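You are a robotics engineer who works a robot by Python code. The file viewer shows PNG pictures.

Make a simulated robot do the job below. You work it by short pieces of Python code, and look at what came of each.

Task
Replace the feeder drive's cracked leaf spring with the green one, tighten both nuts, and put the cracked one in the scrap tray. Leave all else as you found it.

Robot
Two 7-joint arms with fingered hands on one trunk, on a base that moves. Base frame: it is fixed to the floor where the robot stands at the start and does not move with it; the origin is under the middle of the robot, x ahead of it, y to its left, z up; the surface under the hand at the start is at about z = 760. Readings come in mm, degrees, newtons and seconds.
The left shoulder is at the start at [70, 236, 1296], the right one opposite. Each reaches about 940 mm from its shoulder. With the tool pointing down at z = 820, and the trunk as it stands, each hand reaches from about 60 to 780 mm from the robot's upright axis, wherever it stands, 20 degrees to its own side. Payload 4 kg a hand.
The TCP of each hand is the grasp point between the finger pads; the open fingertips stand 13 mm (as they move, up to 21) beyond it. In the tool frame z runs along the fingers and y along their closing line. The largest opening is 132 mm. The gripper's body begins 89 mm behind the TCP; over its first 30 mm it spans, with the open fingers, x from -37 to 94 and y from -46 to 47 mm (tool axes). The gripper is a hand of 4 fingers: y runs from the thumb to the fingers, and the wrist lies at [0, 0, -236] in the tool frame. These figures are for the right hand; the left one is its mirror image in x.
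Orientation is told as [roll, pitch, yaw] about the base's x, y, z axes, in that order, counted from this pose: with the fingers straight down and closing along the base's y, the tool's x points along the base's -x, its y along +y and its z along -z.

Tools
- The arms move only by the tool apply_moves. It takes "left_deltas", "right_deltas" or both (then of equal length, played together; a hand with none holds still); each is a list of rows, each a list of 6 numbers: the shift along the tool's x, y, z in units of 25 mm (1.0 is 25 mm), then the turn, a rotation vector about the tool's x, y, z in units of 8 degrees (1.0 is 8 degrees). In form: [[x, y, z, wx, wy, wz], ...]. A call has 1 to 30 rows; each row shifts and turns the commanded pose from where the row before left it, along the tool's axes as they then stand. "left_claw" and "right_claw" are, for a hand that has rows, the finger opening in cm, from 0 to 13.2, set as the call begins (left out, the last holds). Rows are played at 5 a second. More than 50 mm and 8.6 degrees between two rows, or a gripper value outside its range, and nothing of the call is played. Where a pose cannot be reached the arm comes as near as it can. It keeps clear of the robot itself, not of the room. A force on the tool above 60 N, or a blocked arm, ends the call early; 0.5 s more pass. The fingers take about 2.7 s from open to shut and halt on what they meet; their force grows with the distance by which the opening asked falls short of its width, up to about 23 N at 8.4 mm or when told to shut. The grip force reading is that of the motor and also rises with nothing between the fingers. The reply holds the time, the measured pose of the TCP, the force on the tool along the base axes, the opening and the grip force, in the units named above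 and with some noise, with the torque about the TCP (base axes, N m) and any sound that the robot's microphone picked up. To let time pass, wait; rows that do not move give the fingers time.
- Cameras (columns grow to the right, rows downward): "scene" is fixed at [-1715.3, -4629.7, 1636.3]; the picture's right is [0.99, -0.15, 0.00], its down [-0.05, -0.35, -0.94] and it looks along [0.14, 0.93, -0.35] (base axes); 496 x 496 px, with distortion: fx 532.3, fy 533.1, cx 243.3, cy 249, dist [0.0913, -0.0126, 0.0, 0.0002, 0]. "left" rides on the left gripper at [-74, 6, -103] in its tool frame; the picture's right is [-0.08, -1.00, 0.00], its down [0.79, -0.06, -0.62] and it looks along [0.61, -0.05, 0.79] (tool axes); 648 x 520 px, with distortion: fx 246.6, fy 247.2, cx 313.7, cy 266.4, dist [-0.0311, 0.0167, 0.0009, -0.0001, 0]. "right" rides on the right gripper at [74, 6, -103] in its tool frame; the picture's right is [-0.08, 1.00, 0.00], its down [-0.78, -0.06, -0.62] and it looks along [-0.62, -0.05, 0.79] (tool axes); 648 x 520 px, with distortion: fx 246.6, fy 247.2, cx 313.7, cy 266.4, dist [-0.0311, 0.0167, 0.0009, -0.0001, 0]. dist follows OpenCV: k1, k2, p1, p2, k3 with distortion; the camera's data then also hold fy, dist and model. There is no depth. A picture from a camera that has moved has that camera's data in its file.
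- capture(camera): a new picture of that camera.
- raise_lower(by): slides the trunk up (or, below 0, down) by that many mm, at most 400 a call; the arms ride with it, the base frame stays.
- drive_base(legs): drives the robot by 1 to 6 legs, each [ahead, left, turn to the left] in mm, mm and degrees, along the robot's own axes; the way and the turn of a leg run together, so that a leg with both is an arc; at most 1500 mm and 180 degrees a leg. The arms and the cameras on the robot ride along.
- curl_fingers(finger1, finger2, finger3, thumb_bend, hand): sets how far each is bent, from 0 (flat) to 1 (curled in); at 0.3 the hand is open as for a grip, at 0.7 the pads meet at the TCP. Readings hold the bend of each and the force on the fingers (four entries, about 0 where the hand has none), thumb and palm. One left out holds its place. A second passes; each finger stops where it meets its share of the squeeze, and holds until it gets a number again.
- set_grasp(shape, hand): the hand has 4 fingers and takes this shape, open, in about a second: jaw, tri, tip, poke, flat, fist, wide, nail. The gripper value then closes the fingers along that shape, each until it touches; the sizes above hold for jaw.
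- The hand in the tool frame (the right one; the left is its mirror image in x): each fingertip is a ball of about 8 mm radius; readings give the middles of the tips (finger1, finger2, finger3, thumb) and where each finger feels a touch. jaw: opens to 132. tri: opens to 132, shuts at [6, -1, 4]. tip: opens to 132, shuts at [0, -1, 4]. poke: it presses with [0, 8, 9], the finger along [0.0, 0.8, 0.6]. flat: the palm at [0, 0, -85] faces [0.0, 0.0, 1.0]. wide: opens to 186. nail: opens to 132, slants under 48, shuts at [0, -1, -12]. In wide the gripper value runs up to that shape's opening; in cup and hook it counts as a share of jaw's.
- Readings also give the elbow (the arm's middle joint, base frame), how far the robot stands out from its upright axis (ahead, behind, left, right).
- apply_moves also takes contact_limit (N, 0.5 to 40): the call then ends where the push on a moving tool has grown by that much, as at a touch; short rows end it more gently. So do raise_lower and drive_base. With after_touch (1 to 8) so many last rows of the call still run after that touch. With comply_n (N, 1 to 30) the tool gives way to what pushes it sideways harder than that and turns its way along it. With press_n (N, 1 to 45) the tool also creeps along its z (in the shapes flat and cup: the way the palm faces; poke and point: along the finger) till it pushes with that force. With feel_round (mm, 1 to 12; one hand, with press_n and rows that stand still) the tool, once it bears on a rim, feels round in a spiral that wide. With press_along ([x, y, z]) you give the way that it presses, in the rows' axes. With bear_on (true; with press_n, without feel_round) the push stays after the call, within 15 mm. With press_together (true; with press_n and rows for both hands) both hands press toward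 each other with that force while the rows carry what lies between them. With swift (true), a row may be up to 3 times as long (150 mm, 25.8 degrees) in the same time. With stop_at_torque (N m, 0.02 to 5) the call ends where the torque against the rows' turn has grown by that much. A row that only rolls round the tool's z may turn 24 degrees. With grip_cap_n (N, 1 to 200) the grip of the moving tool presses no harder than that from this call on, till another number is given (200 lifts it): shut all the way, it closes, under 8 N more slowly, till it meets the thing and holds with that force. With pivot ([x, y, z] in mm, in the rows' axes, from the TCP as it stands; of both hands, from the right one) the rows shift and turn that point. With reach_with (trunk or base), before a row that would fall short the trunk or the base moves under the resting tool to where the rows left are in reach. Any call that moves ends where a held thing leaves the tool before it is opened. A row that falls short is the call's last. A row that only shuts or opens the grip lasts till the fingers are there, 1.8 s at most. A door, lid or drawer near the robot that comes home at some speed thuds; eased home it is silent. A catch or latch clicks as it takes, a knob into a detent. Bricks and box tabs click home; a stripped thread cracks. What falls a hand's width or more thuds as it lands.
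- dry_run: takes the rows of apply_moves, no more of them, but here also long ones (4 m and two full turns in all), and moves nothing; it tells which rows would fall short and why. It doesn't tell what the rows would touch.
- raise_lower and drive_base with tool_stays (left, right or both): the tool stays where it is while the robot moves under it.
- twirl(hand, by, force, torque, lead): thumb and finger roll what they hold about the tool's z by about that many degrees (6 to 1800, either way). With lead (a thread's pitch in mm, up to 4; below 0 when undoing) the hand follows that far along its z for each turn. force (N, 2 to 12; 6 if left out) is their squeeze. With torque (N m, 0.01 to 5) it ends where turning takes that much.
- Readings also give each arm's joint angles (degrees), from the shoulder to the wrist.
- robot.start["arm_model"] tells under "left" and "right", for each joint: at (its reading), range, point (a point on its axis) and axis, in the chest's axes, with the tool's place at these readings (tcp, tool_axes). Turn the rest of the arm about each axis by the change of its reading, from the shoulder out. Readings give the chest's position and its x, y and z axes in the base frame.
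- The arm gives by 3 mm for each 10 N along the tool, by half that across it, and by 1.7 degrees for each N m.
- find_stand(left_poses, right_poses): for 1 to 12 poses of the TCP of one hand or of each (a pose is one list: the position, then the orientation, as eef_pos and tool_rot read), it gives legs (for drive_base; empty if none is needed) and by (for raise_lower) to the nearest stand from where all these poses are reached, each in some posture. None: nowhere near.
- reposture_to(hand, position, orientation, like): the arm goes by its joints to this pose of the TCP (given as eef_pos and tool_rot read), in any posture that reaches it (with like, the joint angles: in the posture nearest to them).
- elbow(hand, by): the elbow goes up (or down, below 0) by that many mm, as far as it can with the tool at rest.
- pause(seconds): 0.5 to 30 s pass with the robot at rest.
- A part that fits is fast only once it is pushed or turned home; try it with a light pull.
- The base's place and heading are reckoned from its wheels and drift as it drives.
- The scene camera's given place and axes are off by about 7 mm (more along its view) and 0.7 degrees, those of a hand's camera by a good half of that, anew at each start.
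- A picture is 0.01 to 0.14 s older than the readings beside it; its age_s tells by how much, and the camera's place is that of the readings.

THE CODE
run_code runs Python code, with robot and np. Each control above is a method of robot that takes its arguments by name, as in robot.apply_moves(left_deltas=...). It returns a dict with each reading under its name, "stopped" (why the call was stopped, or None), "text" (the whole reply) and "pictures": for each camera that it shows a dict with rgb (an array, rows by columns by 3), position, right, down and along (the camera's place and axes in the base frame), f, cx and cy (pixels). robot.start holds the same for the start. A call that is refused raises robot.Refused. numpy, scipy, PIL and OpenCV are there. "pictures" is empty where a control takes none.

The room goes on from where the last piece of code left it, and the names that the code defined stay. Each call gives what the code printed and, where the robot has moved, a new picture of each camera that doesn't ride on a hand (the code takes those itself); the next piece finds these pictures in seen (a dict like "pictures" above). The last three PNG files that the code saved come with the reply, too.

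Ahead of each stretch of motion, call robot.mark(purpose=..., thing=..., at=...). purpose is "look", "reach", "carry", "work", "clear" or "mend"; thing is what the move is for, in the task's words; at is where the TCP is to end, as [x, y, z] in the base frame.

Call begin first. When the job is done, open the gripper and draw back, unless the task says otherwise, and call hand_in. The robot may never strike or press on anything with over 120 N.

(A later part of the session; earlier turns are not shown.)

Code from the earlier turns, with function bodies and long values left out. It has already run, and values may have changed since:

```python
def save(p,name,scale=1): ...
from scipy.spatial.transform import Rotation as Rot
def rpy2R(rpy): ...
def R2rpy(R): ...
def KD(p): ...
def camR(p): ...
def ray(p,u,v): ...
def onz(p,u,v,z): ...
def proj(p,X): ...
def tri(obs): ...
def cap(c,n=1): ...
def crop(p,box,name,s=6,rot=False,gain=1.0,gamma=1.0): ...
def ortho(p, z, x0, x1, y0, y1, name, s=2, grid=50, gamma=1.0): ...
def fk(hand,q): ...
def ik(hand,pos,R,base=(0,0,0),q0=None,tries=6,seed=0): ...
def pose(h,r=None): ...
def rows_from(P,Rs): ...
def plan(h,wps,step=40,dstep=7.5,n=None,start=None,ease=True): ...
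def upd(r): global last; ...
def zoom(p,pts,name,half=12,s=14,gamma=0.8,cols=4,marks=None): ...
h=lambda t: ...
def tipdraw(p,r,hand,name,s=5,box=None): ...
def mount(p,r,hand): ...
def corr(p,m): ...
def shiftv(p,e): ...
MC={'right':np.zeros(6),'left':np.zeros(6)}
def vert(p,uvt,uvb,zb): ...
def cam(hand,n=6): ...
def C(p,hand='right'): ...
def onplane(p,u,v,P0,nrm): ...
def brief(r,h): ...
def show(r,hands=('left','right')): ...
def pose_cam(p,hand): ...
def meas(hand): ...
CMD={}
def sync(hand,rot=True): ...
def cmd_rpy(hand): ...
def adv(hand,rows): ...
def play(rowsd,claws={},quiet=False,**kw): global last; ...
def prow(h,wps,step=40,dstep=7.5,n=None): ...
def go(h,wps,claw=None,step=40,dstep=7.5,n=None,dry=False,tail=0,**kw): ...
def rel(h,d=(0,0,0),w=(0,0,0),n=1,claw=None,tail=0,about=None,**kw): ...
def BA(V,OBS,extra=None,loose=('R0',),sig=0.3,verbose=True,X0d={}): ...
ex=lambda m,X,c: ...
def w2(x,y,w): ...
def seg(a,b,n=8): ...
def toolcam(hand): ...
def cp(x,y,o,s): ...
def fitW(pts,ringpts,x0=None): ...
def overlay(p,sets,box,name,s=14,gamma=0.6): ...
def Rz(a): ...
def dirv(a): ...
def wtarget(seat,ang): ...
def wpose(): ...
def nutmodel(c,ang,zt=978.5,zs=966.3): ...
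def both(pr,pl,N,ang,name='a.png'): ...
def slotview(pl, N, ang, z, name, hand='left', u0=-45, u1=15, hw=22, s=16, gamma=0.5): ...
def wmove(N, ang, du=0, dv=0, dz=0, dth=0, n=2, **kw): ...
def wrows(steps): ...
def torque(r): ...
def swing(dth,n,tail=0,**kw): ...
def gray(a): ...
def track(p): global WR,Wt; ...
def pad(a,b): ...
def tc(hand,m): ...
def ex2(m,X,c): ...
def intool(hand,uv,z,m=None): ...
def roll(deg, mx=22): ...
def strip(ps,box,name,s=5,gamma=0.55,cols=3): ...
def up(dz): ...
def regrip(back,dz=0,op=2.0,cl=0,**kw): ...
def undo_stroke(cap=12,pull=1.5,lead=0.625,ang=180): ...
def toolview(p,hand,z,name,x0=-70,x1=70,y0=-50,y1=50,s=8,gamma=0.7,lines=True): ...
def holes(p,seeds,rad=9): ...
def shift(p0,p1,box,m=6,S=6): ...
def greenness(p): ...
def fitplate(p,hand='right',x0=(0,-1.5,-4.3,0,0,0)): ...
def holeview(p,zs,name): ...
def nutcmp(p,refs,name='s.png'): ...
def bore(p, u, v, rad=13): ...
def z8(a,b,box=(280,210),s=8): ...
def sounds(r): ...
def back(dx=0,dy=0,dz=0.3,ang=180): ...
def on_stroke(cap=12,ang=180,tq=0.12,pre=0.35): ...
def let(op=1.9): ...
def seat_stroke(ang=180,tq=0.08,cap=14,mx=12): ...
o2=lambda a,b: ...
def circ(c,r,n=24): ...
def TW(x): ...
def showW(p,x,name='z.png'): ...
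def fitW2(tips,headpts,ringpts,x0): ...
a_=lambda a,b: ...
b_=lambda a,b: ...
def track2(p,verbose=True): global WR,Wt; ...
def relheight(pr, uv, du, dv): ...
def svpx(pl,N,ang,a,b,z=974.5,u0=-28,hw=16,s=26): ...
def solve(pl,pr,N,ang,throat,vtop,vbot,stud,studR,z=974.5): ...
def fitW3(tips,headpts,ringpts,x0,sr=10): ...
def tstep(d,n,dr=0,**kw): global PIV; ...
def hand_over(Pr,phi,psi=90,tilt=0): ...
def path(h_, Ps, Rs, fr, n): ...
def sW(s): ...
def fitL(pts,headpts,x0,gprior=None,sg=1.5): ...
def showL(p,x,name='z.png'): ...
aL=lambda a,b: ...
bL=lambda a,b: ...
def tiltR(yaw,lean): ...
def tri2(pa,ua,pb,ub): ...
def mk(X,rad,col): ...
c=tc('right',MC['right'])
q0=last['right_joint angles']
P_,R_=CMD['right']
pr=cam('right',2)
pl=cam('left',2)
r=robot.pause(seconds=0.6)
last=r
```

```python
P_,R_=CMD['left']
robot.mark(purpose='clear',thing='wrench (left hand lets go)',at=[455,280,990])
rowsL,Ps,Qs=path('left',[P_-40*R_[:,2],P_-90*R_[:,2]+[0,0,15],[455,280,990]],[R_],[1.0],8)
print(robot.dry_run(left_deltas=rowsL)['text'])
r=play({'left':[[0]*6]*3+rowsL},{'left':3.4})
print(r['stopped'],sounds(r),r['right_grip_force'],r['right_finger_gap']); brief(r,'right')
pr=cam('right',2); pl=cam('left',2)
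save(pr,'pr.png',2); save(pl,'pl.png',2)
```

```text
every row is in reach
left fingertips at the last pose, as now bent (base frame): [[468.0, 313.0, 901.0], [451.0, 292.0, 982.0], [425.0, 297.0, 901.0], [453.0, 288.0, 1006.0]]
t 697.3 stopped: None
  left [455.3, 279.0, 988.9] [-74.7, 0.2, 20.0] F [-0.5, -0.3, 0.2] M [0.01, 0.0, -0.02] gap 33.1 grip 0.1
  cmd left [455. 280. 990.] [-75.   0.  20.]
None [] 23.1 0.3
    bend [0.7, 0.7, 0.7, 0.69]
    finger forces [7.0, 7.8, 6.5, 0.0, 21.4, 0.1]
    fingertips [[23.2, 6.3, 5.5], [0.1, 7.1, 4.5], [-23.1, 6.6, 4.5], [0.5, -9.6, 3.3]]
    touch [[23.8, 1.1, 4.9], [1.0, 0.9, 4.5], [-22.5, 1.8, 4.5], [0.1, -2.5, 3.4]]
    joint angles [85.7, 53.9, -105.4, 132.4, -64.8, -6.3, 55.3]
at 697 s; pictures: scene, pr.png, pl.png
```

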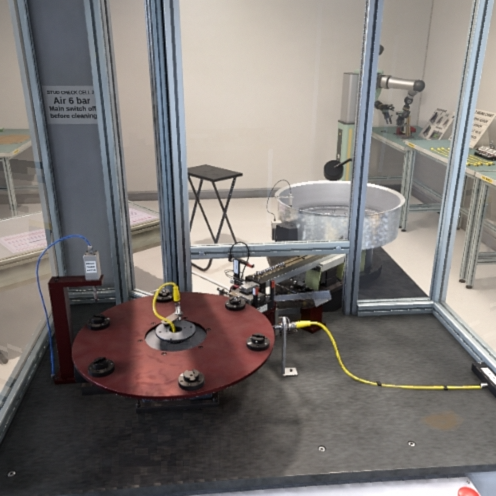

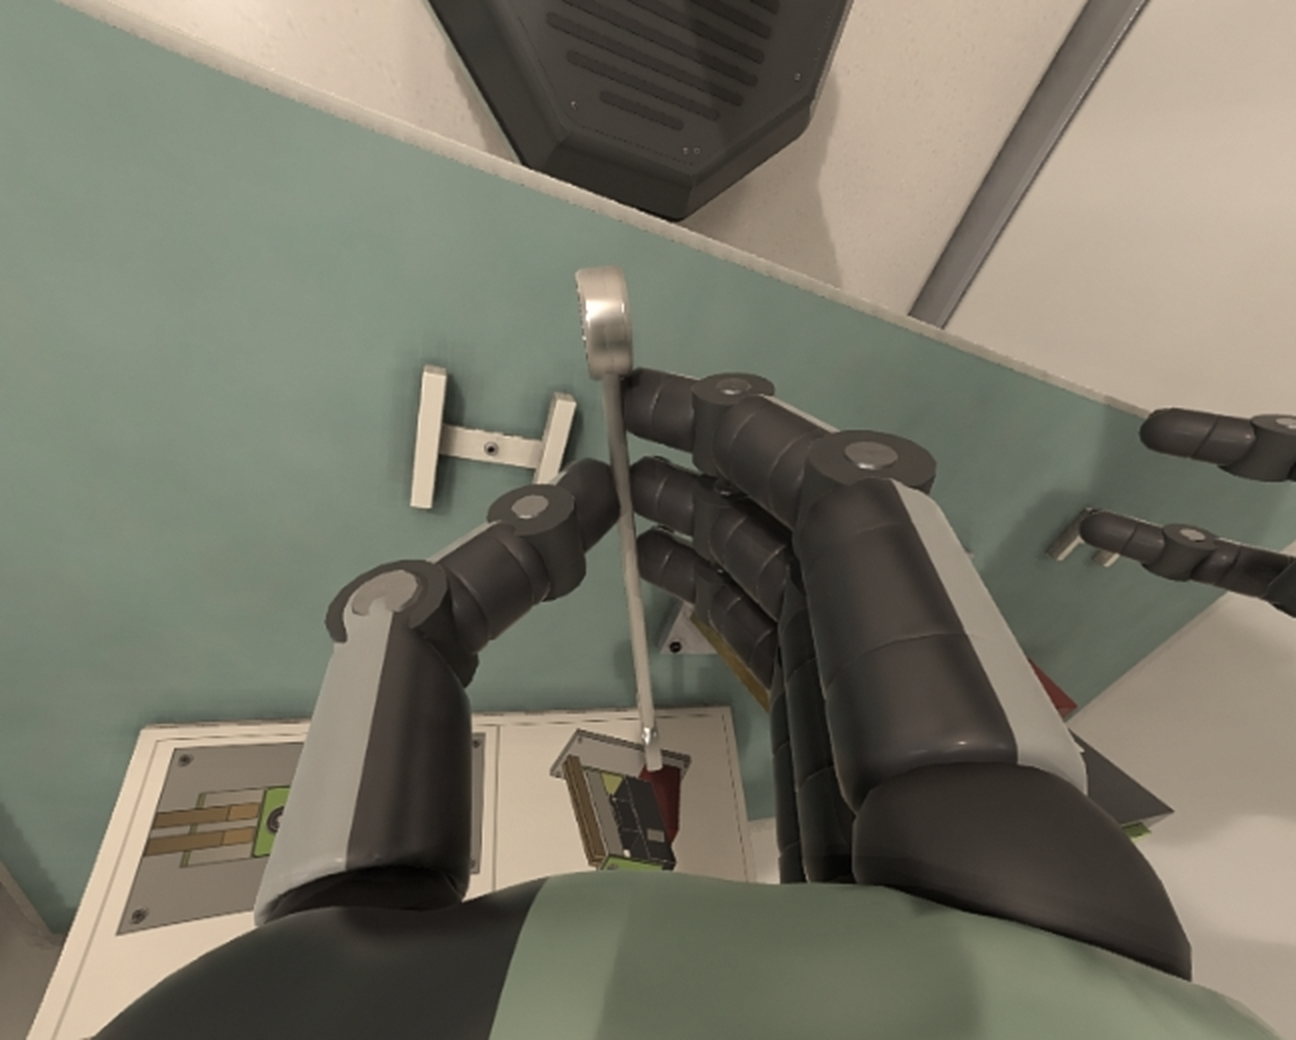

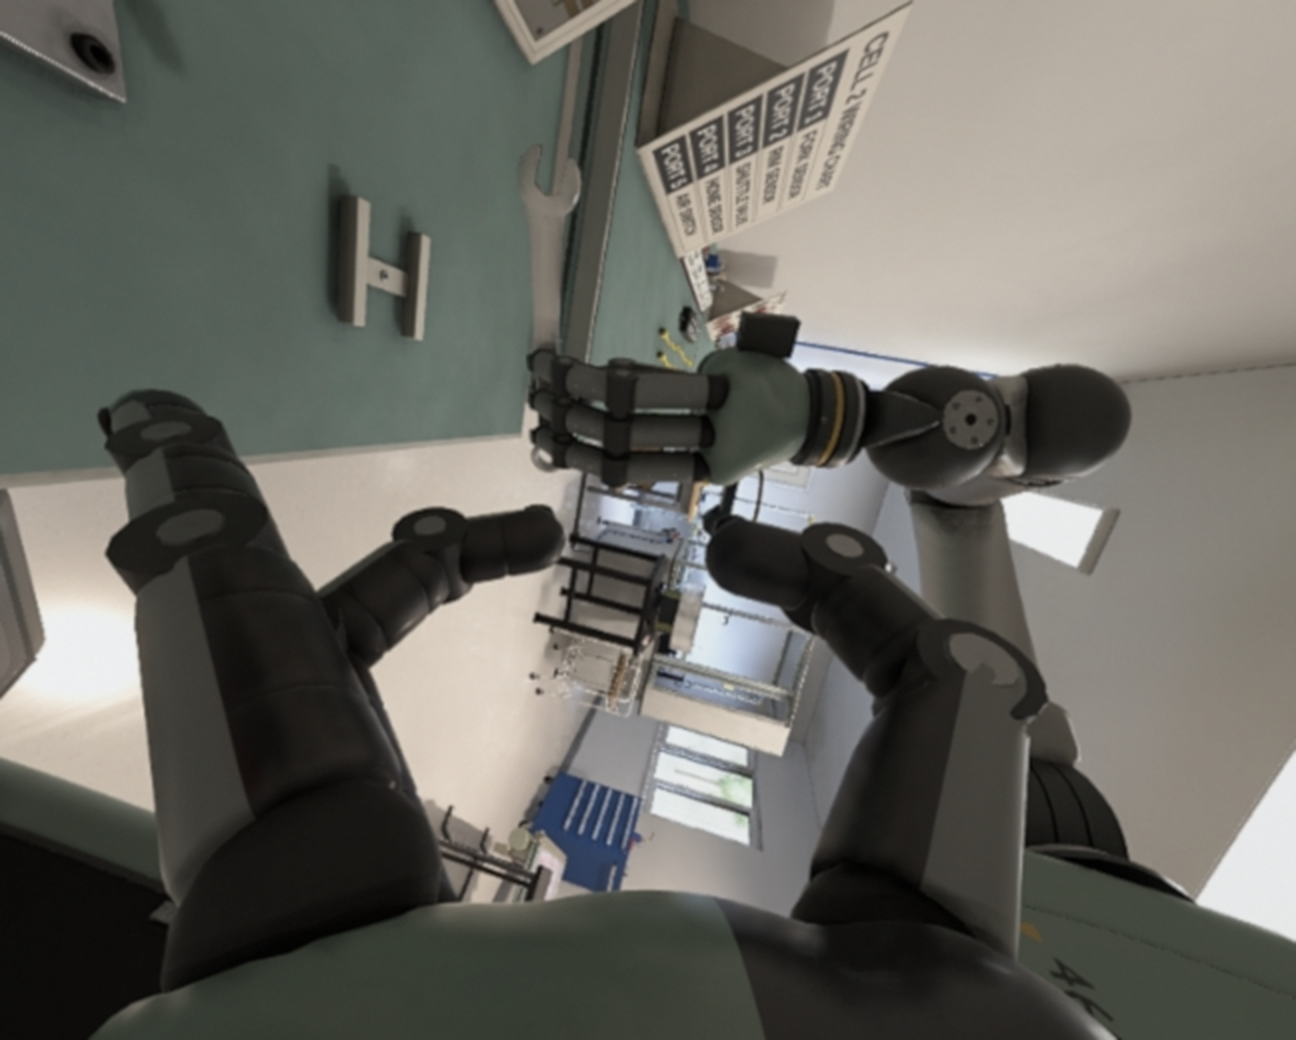

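```python
for ln_ in (-25,-28,-31):
    Rp=tiltR(83.7,ln_)
    rows,Ps,Qs=path('right',[[458,55,845],[454.5,31,810],[454,30.5,790]],[Rp],[0.9],16)
    print(ln_,np.abs(np.array(rows)[:,3:]).max(),np.linalg.norm(np.array(rows)[:,3:],axis=1).max())
    rows2=rows+[list(Rp.T@np.array([0,0,-16.])/25)+[0,0,0]]
    print(robot.dry_run(right_deltas=rows2)['text'])
    print([ (p+q@np.array([-108,0,2.])).round(0).tolist() for p,q in zip(Ps,Qs)][::2])
crop(pr,(270,120,350,210),'a.png',9); crop(pl,(240,60,320,250),'b.png',5,gamma=0.7)
```

```text
-25 0.5986083271264822 0.6859430191054682
every row is in reach
right fingertips at the last pose, as now bent (base frame): [[447.0, 9.0, 766.0], [449.0, 32.0, 766.0], [452.0, 55.0, 766.0], [463.0, 30.0, 774.0]]
[[570.0, 145.0, 899.0], [562.0, 146.0, 893.0], [550.0, 148.0, 884.0], [536.0, 149.0, 873.0], [520.0, 148.0, 859.0], [503.0, 145.0, 843.0], [485.0, 139.0, 825.0], [467.0, 138.0, 802.0], [467.0, 138.0, 788.0]]
-28 0.5987698805319815 0.6997023250318647
every row is in reach
right fingertips at the last pose, as now bent (base frame): [[447.0, 9.0, 765.0], [450.0, 32.0, 765.0], [452.0, 55.0, 765.0], [463.0, 30.0, 775.0]]
[[570.0, 145.0, 899.0], [562.0, 146.0, 894.0], [550.0, 148.0, 885.0], [536.0, 148.0, 874.0], [520.0, 148.0, 860.0], [503.0, 145.0, 844.0], [485.0, 139.0, 825.0], [467.0, 138.0, 803.0], [467.0, 138.0, 788.0]]
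-31 0.5986432544802585 0.7141576142598106
right hand would fall short: row 15, 17 (row 15: joint 3 at its end (1 is at the shoulder); short by 7.0 mm and 0.0 degrees; another posture of the arm reaches the last pose; with reach_with the robot looks for a place from which the rows are in reach)
right fingertips at the last pose, as now bent (base frame): [[448.0, 9.0, 765.0], [450.0, 32.0, 765.0], [453.0, 55.0, 765.0], [463.0, 30.0, 775.0]]
[[570.0, 145.0, 899.0], [562.0, 146.0, 894.0], [550.0, 148.0, 886.0], [536.0, 148.0, 875.0], [520.0, 148.0, 861.0], [503.0, 145.0, 845.0], [485.0, 139.0, 825.0], [467.0, 138.0, 803.0], [467.0, 138.0, 788.0]]
at 697 s; pictures: scene, a.png, b.png
```

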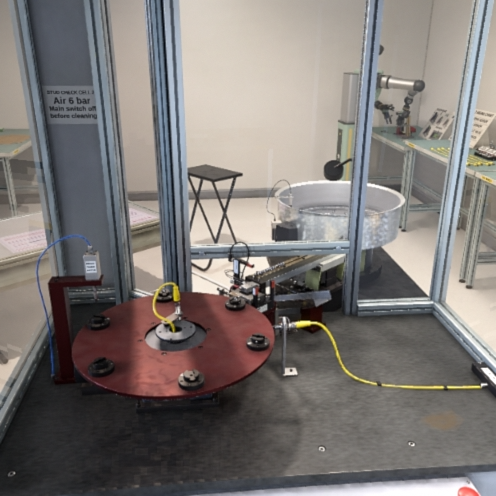

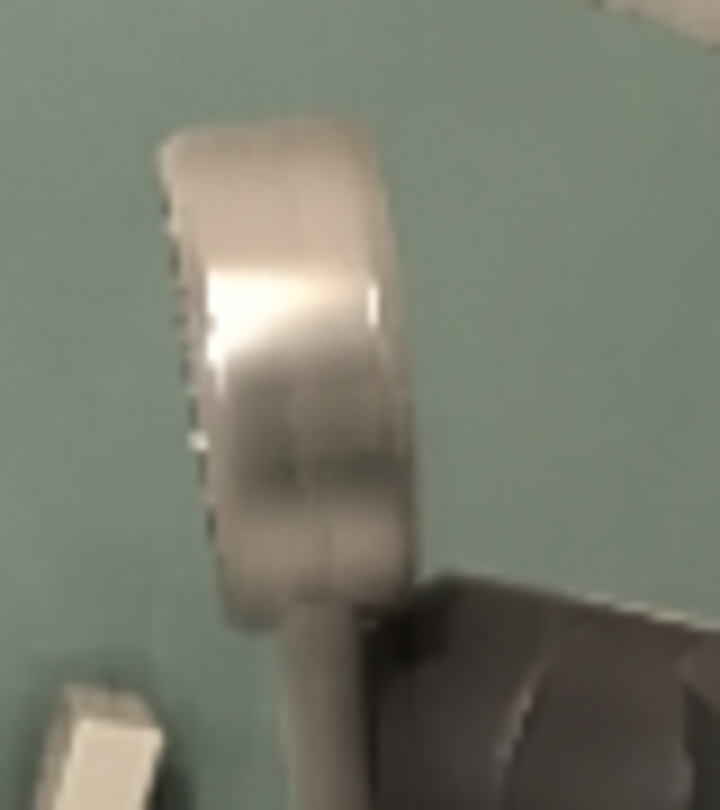

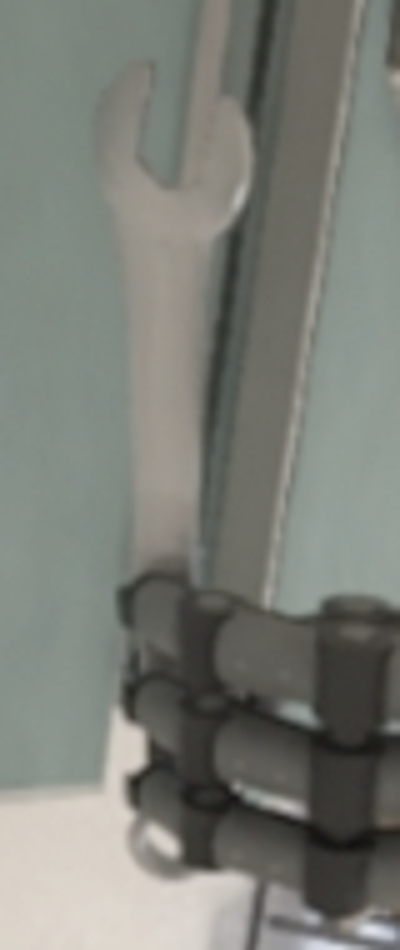

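```python
Rp=Rot.from_rotvec(-1.5*dirv(83.7-90),degrees=True).as_matrix()@tiltR(83.7,-26)
robot.mark(purpose='carry',thing='wrench (back to its place)',at=[456,30,777])
rows,Ps,Qs=path('right',[[459,55,848],[456.5,31,812],[456,30.5,790]],[Rp],[0.88],16)
ex=[list(Rp.T@np.array(d_)/25)+[0,0,0] for d_ in ([0,0,-14.],[-12,1.3,12],[-12,1.3,25],[-5,0,40])]
t_=robot.dry_run(right_deltas=rows+ex)['text']; print(t_)
if t_.startswith('every'):
    r=play({'right':rows})
    print(r['stopped'],sounds(r),r['right_grip_force'],r['right_finger_gap']); brief(r,'right')
    pr=cam('right',2); pl=cam('left',2)
    save(pr,'pr.png',2); save(pl,'pl.png',2)
```

```text
right hand would fall short: row 20 (row 20: joint 3, 4, 5 at its end (1 is at the shoulder); short by 12.0 mm and 0.0 degrees; the last pose is in reach with the trunk moved by 50.0 mm; with reach_with the robot looks for a place from which the rows are in reach)
right fingertips at the last pose, as now bent (base frame): [[420.0, 11.0, 845.0], [422.0, 34.0, 845.0], [425.0, 57.0, 844.0], [436.0, 33.0, 854.0]]
at 697 s; pictures: scene
```

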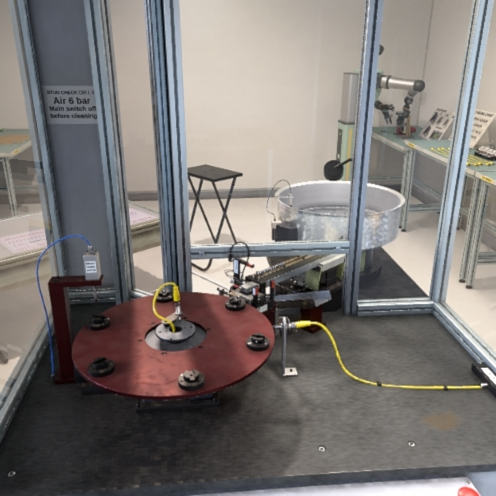

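```python
r=play({'right':rows})
print(r['stopped'],sounds(r),r['right_grip_force'],r['right_finger_gap']); brief(r,'right')
pr=cam('right',2); pl=cam('left',2)
save(pr,'pr.png',2); save(pl,'pl.png',2)
```

```text
t 701.0 stopped: None
  right [456.4, 29.4, 791.0] [-26.1, 1.6, 83.5] F [-0.4, 0.6, -0.7] M [0.01, -0.01, -0.01] gap 0.1 grip 22.7
  cmd right [456.   30.5 790. ] [-26.    1.5  83.7]
None [] 22.7 0.1
    bend [0.71, 0.7, 0.7, 0.69]
    finger forces [6.8, 7.6, 7.0, 0.0, 21.0, 0.0]
    fingertips [[23.2, 6.3, 5.5], [0.1, 7.1, 4.5], [-23.1, 6.6, 4.5], [0.5, -9.6, 3.3]]
    touch [[23.3, 0.8, 4.3], [0.3, 0.1, 5.6], [-23.5, 2.2, 5.0], [0.1, -2.6, 4.4]]
    joint angles [72.2, 49.7, -129.7, 133.5, -44.5, -69.1, -17.9]
at 701 s; pictures: scene, pr.png, pl.png
```

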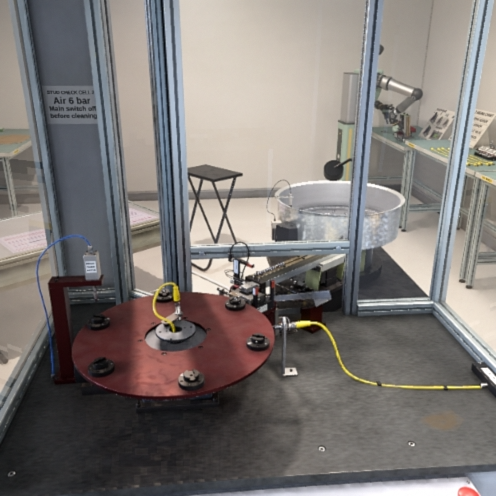

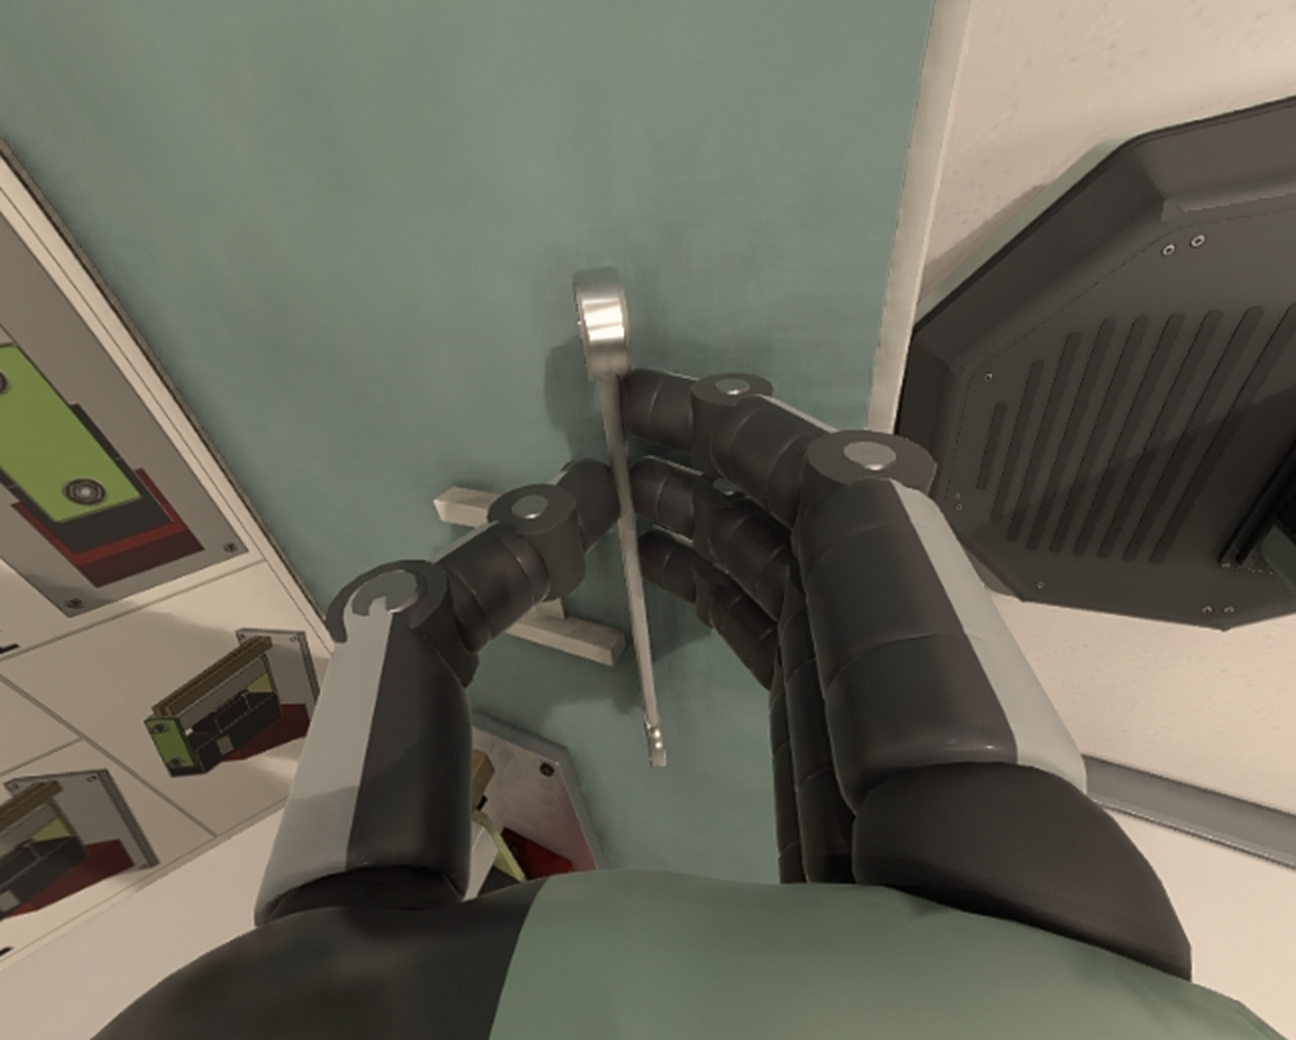

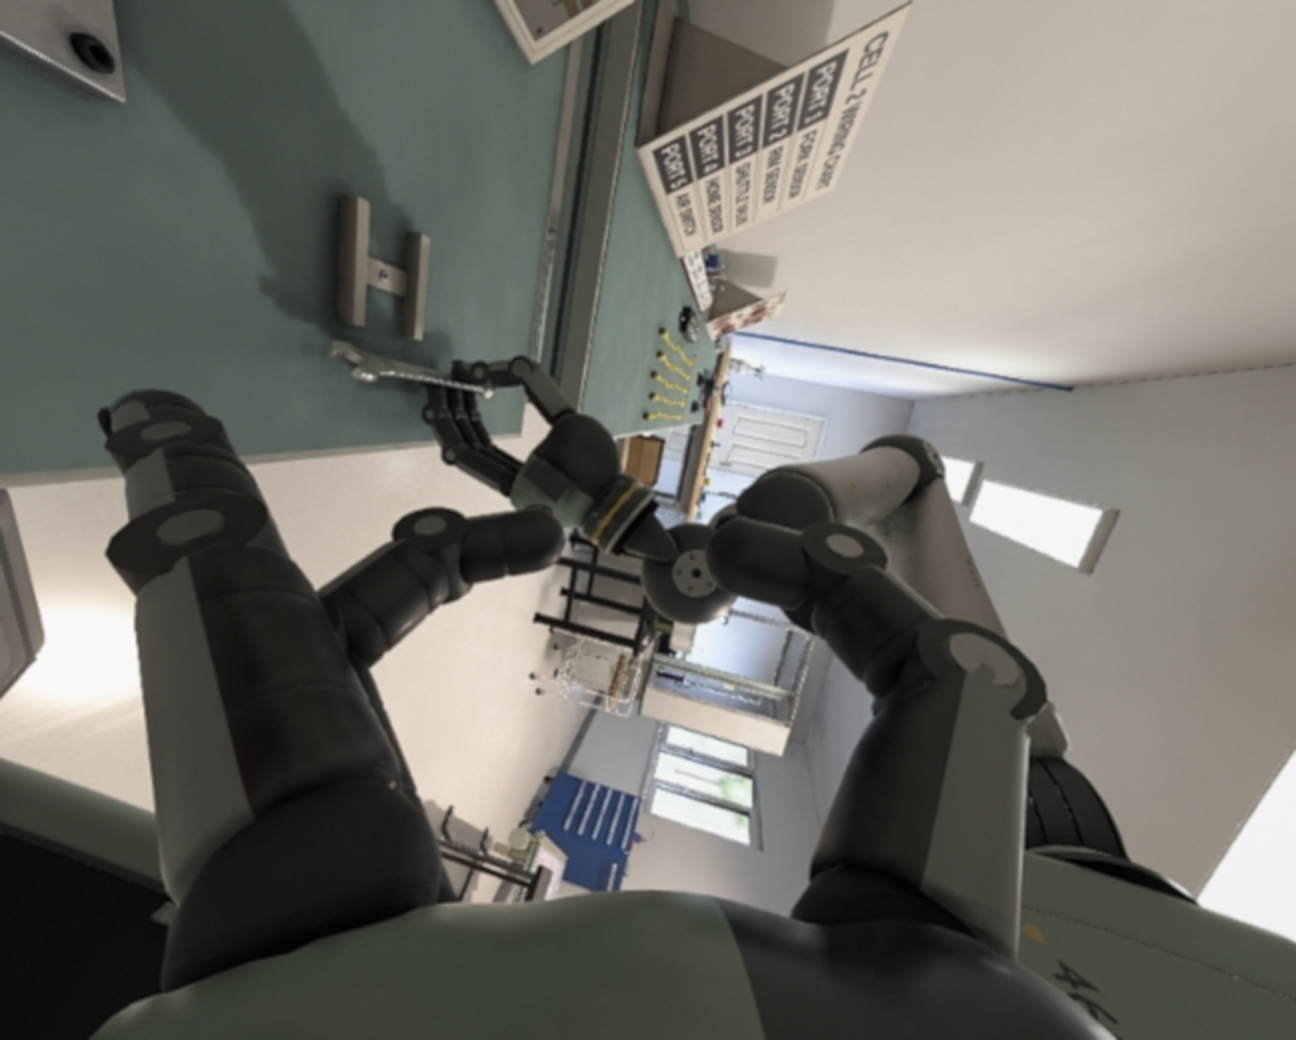

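```python
P_,R_=CMD['right']
dn=lambda d_:list(R_.T@np.array(d_,float)/25)+[0,0,0]
rows=[dn([0,0,-4])]*2+[dn([0,0,-1.5])]*8+[dn([0,0,1.5])]
r=play({'right':rows},contact_limit=2,after_touch=1)
print(r['stopped'],sounds(r),r['right_grip_force'],r['right_finger_gap']); brief(r,'right')
pr=cam('right',2); pl=cam('left',2)
save(pr,'pr.png',2); crop(pl,(140,150,290,250),'b.png',7,gamma=0.7)
```

```text
t 704.4 stopped: None
  right [456.1, 31.2, 776.3] [-25.9, 1.5, 83.5] F [-0.1, -0.2, 0.0] M [0.01, 0.02, 0.02] gap 0.2 grip 23.1
  > a touch in row 8; it went on from row 11
  cmd right [456.   30.5 771.5] [-26.    1.5  83.7]
None [] 23.1 0.2
    bend [0.7, 0.71, 0.71, 0.69]
    finger forces [7.3, 7.6, 7.2, 0.0, 22.0, 0.0]
    fingertips [[23.2, 6.3, 5.5], [0.1, 7.1, 4.5], [-23.1, 6.6, 4.5], [0.5, -9.6, 3.3]]
    touch [[23.2, 1.1, 4.6], [-0.6, 0.7, 4.7], [-23.1, 0.3, 3.7], [-0.6, -3.5, 3.9]]
    joint angles [69.3, 51.9, -130.0, 131.7, -33.0, -69.6, -30.2]
at 704 s; pictures: scene, pr.png, b.png
```

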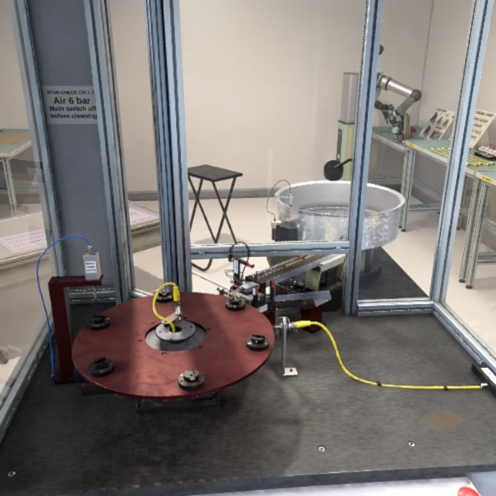

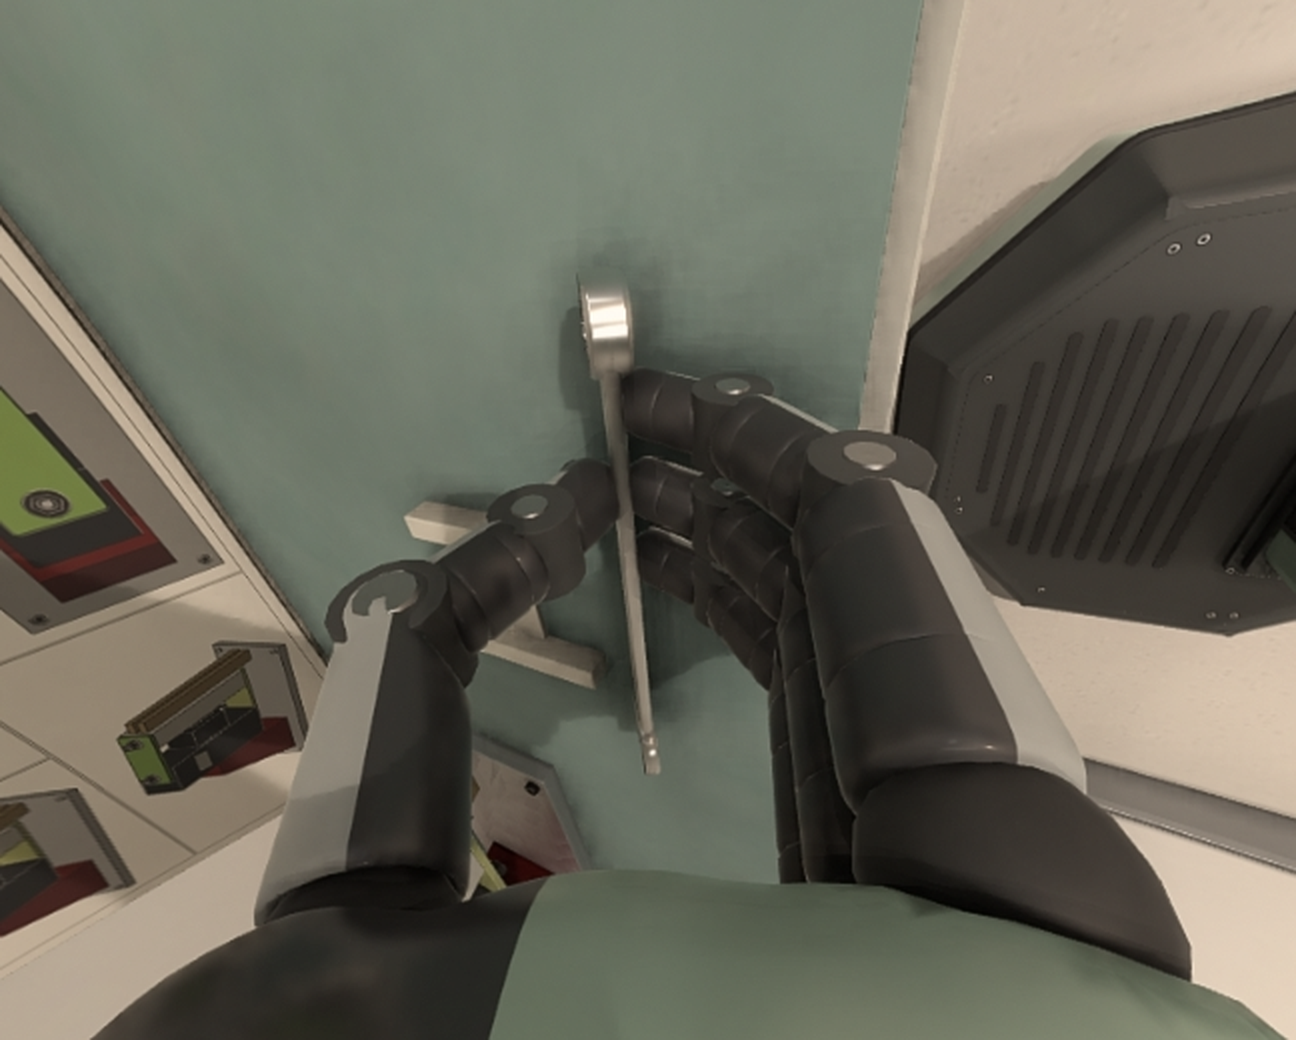

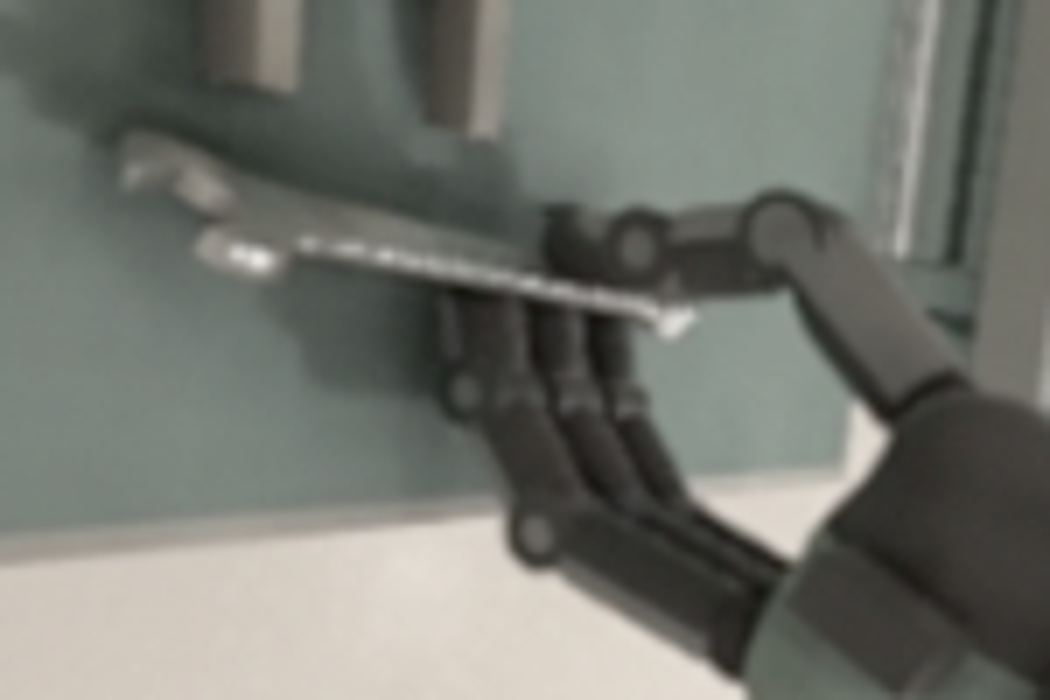

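```python
sync('right',rot=False); P_,R_=CMD['right']; print(P_)
robot.mark(purpose='clear',thing='wrench (let it lie down)',at=[432,33,800])
rows=[dn([0,0,0]),dn([0,0,0]),dn([-0.5,0,0.7]),dn([-1,0.1,0.8]),dn([-1.5,0.15,0.8])]
r=play({'right':rows},{'right':1.4})
print(r['stopped'],sounds(r),r['right_grip_force'],r['right_finger_gap']); brief(r,'right')
pr=cam('right',2); pl=cam('left',2)
save(pr,'pr.png',2); crop(pl,(140,150,290,250),'b.png',7,gamma=0.7)
```

```text
[455.85827312  30.98081025 776.2183744 ]
t 706.7 stopped: None
  right [452.7, 31.1, 779.7] [-26.0, 1.2, 83.5] F [1.1, -0.7, 3.8] M [0.05, -0.02, -0.03] gap 13.7 grip 0.0
  cmd right [452.9  31.2 778.5] [-26.    1.5  83.7]
None [] 0.0 13.7
    bend [0.66, 0.65, 0.65, 0.66]
    finger forces [0.0, 1.5, 2.0, 0.0, 0.1, 0.0]
    fingertips [[22.9, 15.5, 5.1], [-0.1, 15.6, 5.1], [-23.2, 16.2, 6.4], [0.3, -17.4, 4.3]]
    touch [None, [-4.9, 16.1, 15.3], [-26.9, 15.9, 14.9], None]
    joint angles [69.2, 52.4, -129.7, 132.6, -33.6, -70.1, -29.9]
at 707 s; pictures: scene, pr.png, b.png
```

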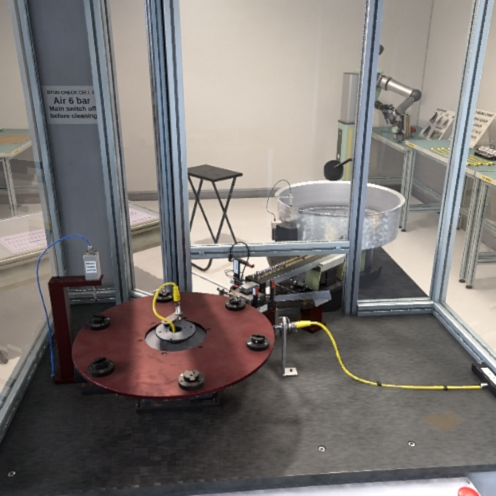

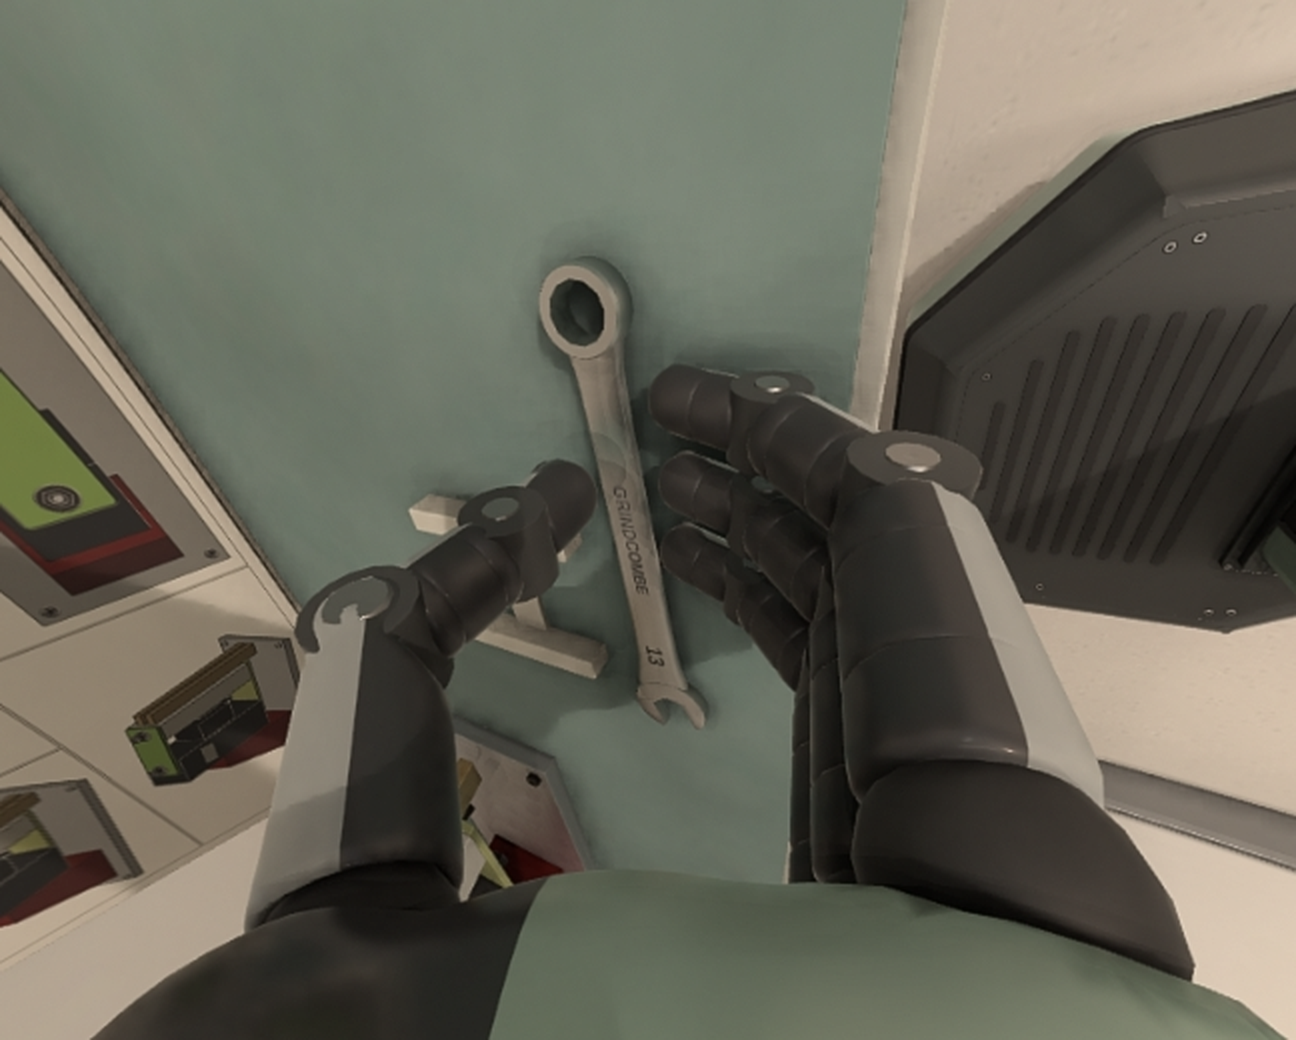

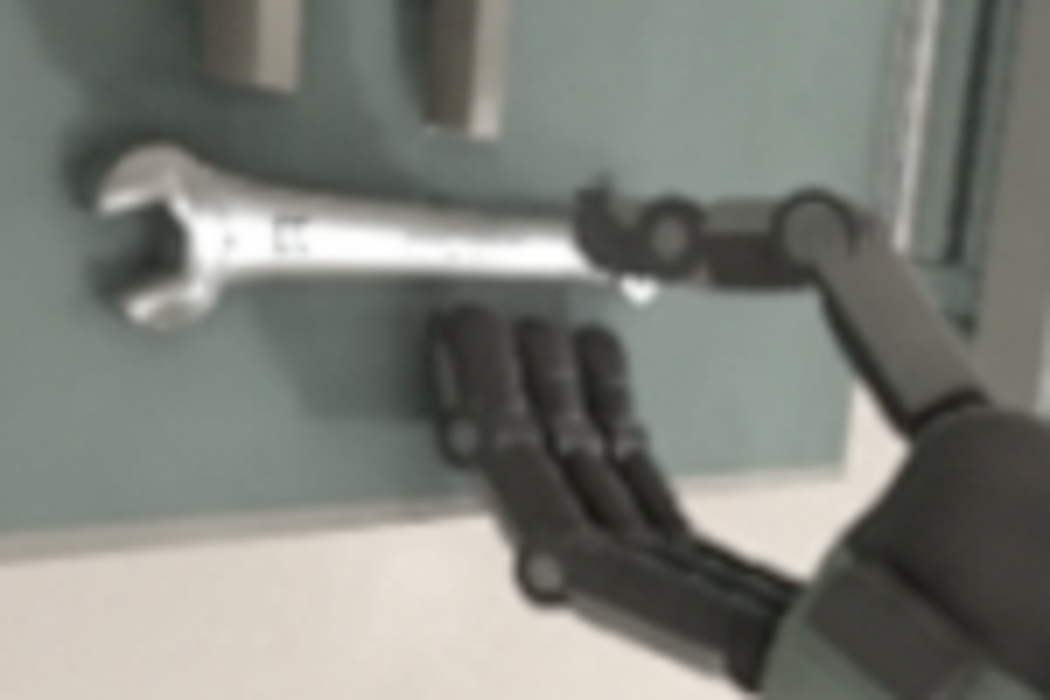

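```python
cr=C(pr,'right')
ring=onz(cr,*h((577,311)),769); head=onz(cr,*h((676,708)),767); print('ring',np.round(ring,1),'head',np.round(head,1),np.degrees(np.arctan2(head[1]-ring[1],head[0]-ring[0])))
P_,R_=CMD['right']
robot.mark(purpose='clear',thing='hands (job done)',at=[440,40,1000])
Rend=rpy2R([0,0,58])
rows0=[dn([-1,0.1,8]),dn([-1,0.1,17])]
keep=CMD['right']; CMD['right']=(P_+np.array([-2,0.2,25]),R_)
rowsR,Ps,Qs=path('right',[[450,33,880],[440,40,1000]],[Rend],[1.0],9); CMD['right']=keep
rowsR=rows0+rowsR
PLs,RLs=CMD['left']
rowsL,_,_=path('left',[[415,300,1020]],[RLs],[1.0],len(rowsR))
print(robot.dry_run(right_deltas=rowsR,left_deltas=rowsL)['text'])
```

```text
ring [463.1 -11.7 769. ] head [458.  133.3 767. ] 91.99771823652037
left hand would fall short: row 8, 9, 10 (row 8: joint 3, 4 at its end (1 is at the shoulder); short by 5.0 mm and 2.0 degrees; the last pose is in reach with the trunk moved by 50.0 mm; with reach_with the robot looks for a place from which the rows are in reach)
right hand would fall short: row 6, 7, 8, 9, 10, 11 (row 6: joint 4, 5 at its end (1 is at the shoulder); short by 26.0 mm and 5.0 degrees; the last pose is in reach with the trunk moved by 100.0 mm; with reach_with the robot looks for a place from which the rows are in reach)
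left fingertips at the last pose, as now bent (base frame): [[425.0, 340.0, 925.0], [409.0, 315.0, 998.0], [382.0, 322.0, 927.0], [414.0, 303.0, 1048.0]]
right fingertips at the last pose, as now bent (base frame): [[414.0, 29.0, 996.0], [425.0, 49.0, 995.0], [438.0, 68.0, 995.0], [453.0, 31.0, 997.0]]
at 707 s; pictures: scene
```

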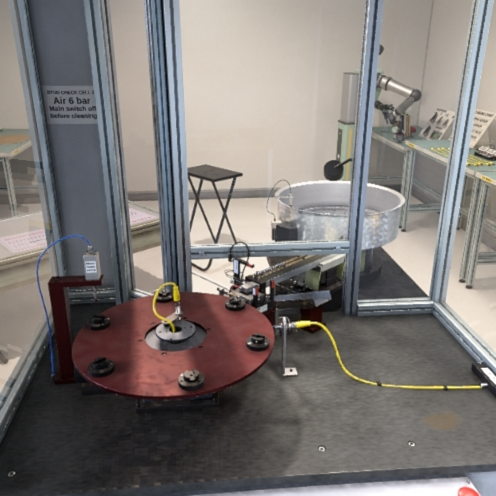

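```python
ok=False
for endR,yw in (([490,45,940],55),([500,45,925],50),([510,45,915],45)):
    Rend=rpy2R([0,0,yw])
    keep=CMD['right']; CMD['right']=(P_+np.array([-2,0.2,25]),R_)
    rowsR,Ps,Qs=path('right',[[(451+endR[0])/2-5,36,860],endR],[Rend],[0.8],8); CMD['right']=keep
    rowsR=rows0+rowsR
    rowsL,_,_=path('left',[[450,300,1010]],[RLs],[1.0],len(rowsR))
    t_=robot.dry_run(right_deltas=rowsR,left_deltas=rowsL)['text']; print(endR,t_)
    if t_.startswith('every'): ok=True; break
if ok:
    robot.mark(purpose='clear',thing='hands (job done)',at=endR)
    r=play({'right':rowsR[:2],'left':rowsL[:2]},{'right':2.2,'left':8},quiet=True); print(r['stopped'],r['right_contact_force'])
    if not r['stopped']:
        r=play({'right':rowsR[2:],'left':rowsL[2:]},{'right':10})
        print(r['stopped'],sounds(r))
    pr=cam('right',6); pl=cam('left',3)
    save(pr,'pr.png',2); save(pl,'pl.png',2)
```

```text
[490, 45, 940] every row is in reach
left fingertips at the last pose, as now bent (base frame): [[459.0, 341.0, 915.0], [444.0, 315.0, 988.0], [417.0, 323.0, 917.0], [448.0, 303.0, 1039.0]]
right fingertips at the last pose, as now bent (base frame): [[464.0, 35.0, 936.0], [476.0, 54.0, 935.0], [489.0, 73.0, 935.0], [503.0, 35.0, 937.0]]
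None [-0.2, 0.9, 0.1]
t 710.0 stopped: None
  right [490.0, 45.2, 939.5] [-0.2, -0.2, 54.7] F [-0.7, -0.6, 0.3] M [-0.03, 0.0, 0.03] gap 99.1 grip 0.0
  left [449.9, 298.9, 1009.7] [-74.7, 0.2, 20.0] F [0.3, -1.1, 0.0] M [-0.04, 0.02, 0.0] gap 79.9 grip 0.0
  cmd right [490.  45. 940.] [ 0.  0. 55.]
  cmd left [ 450.  300. 1010.] [-75.   0.  20.]
None []
at 710 s; pictures: scene, pr.png, pl.png
```

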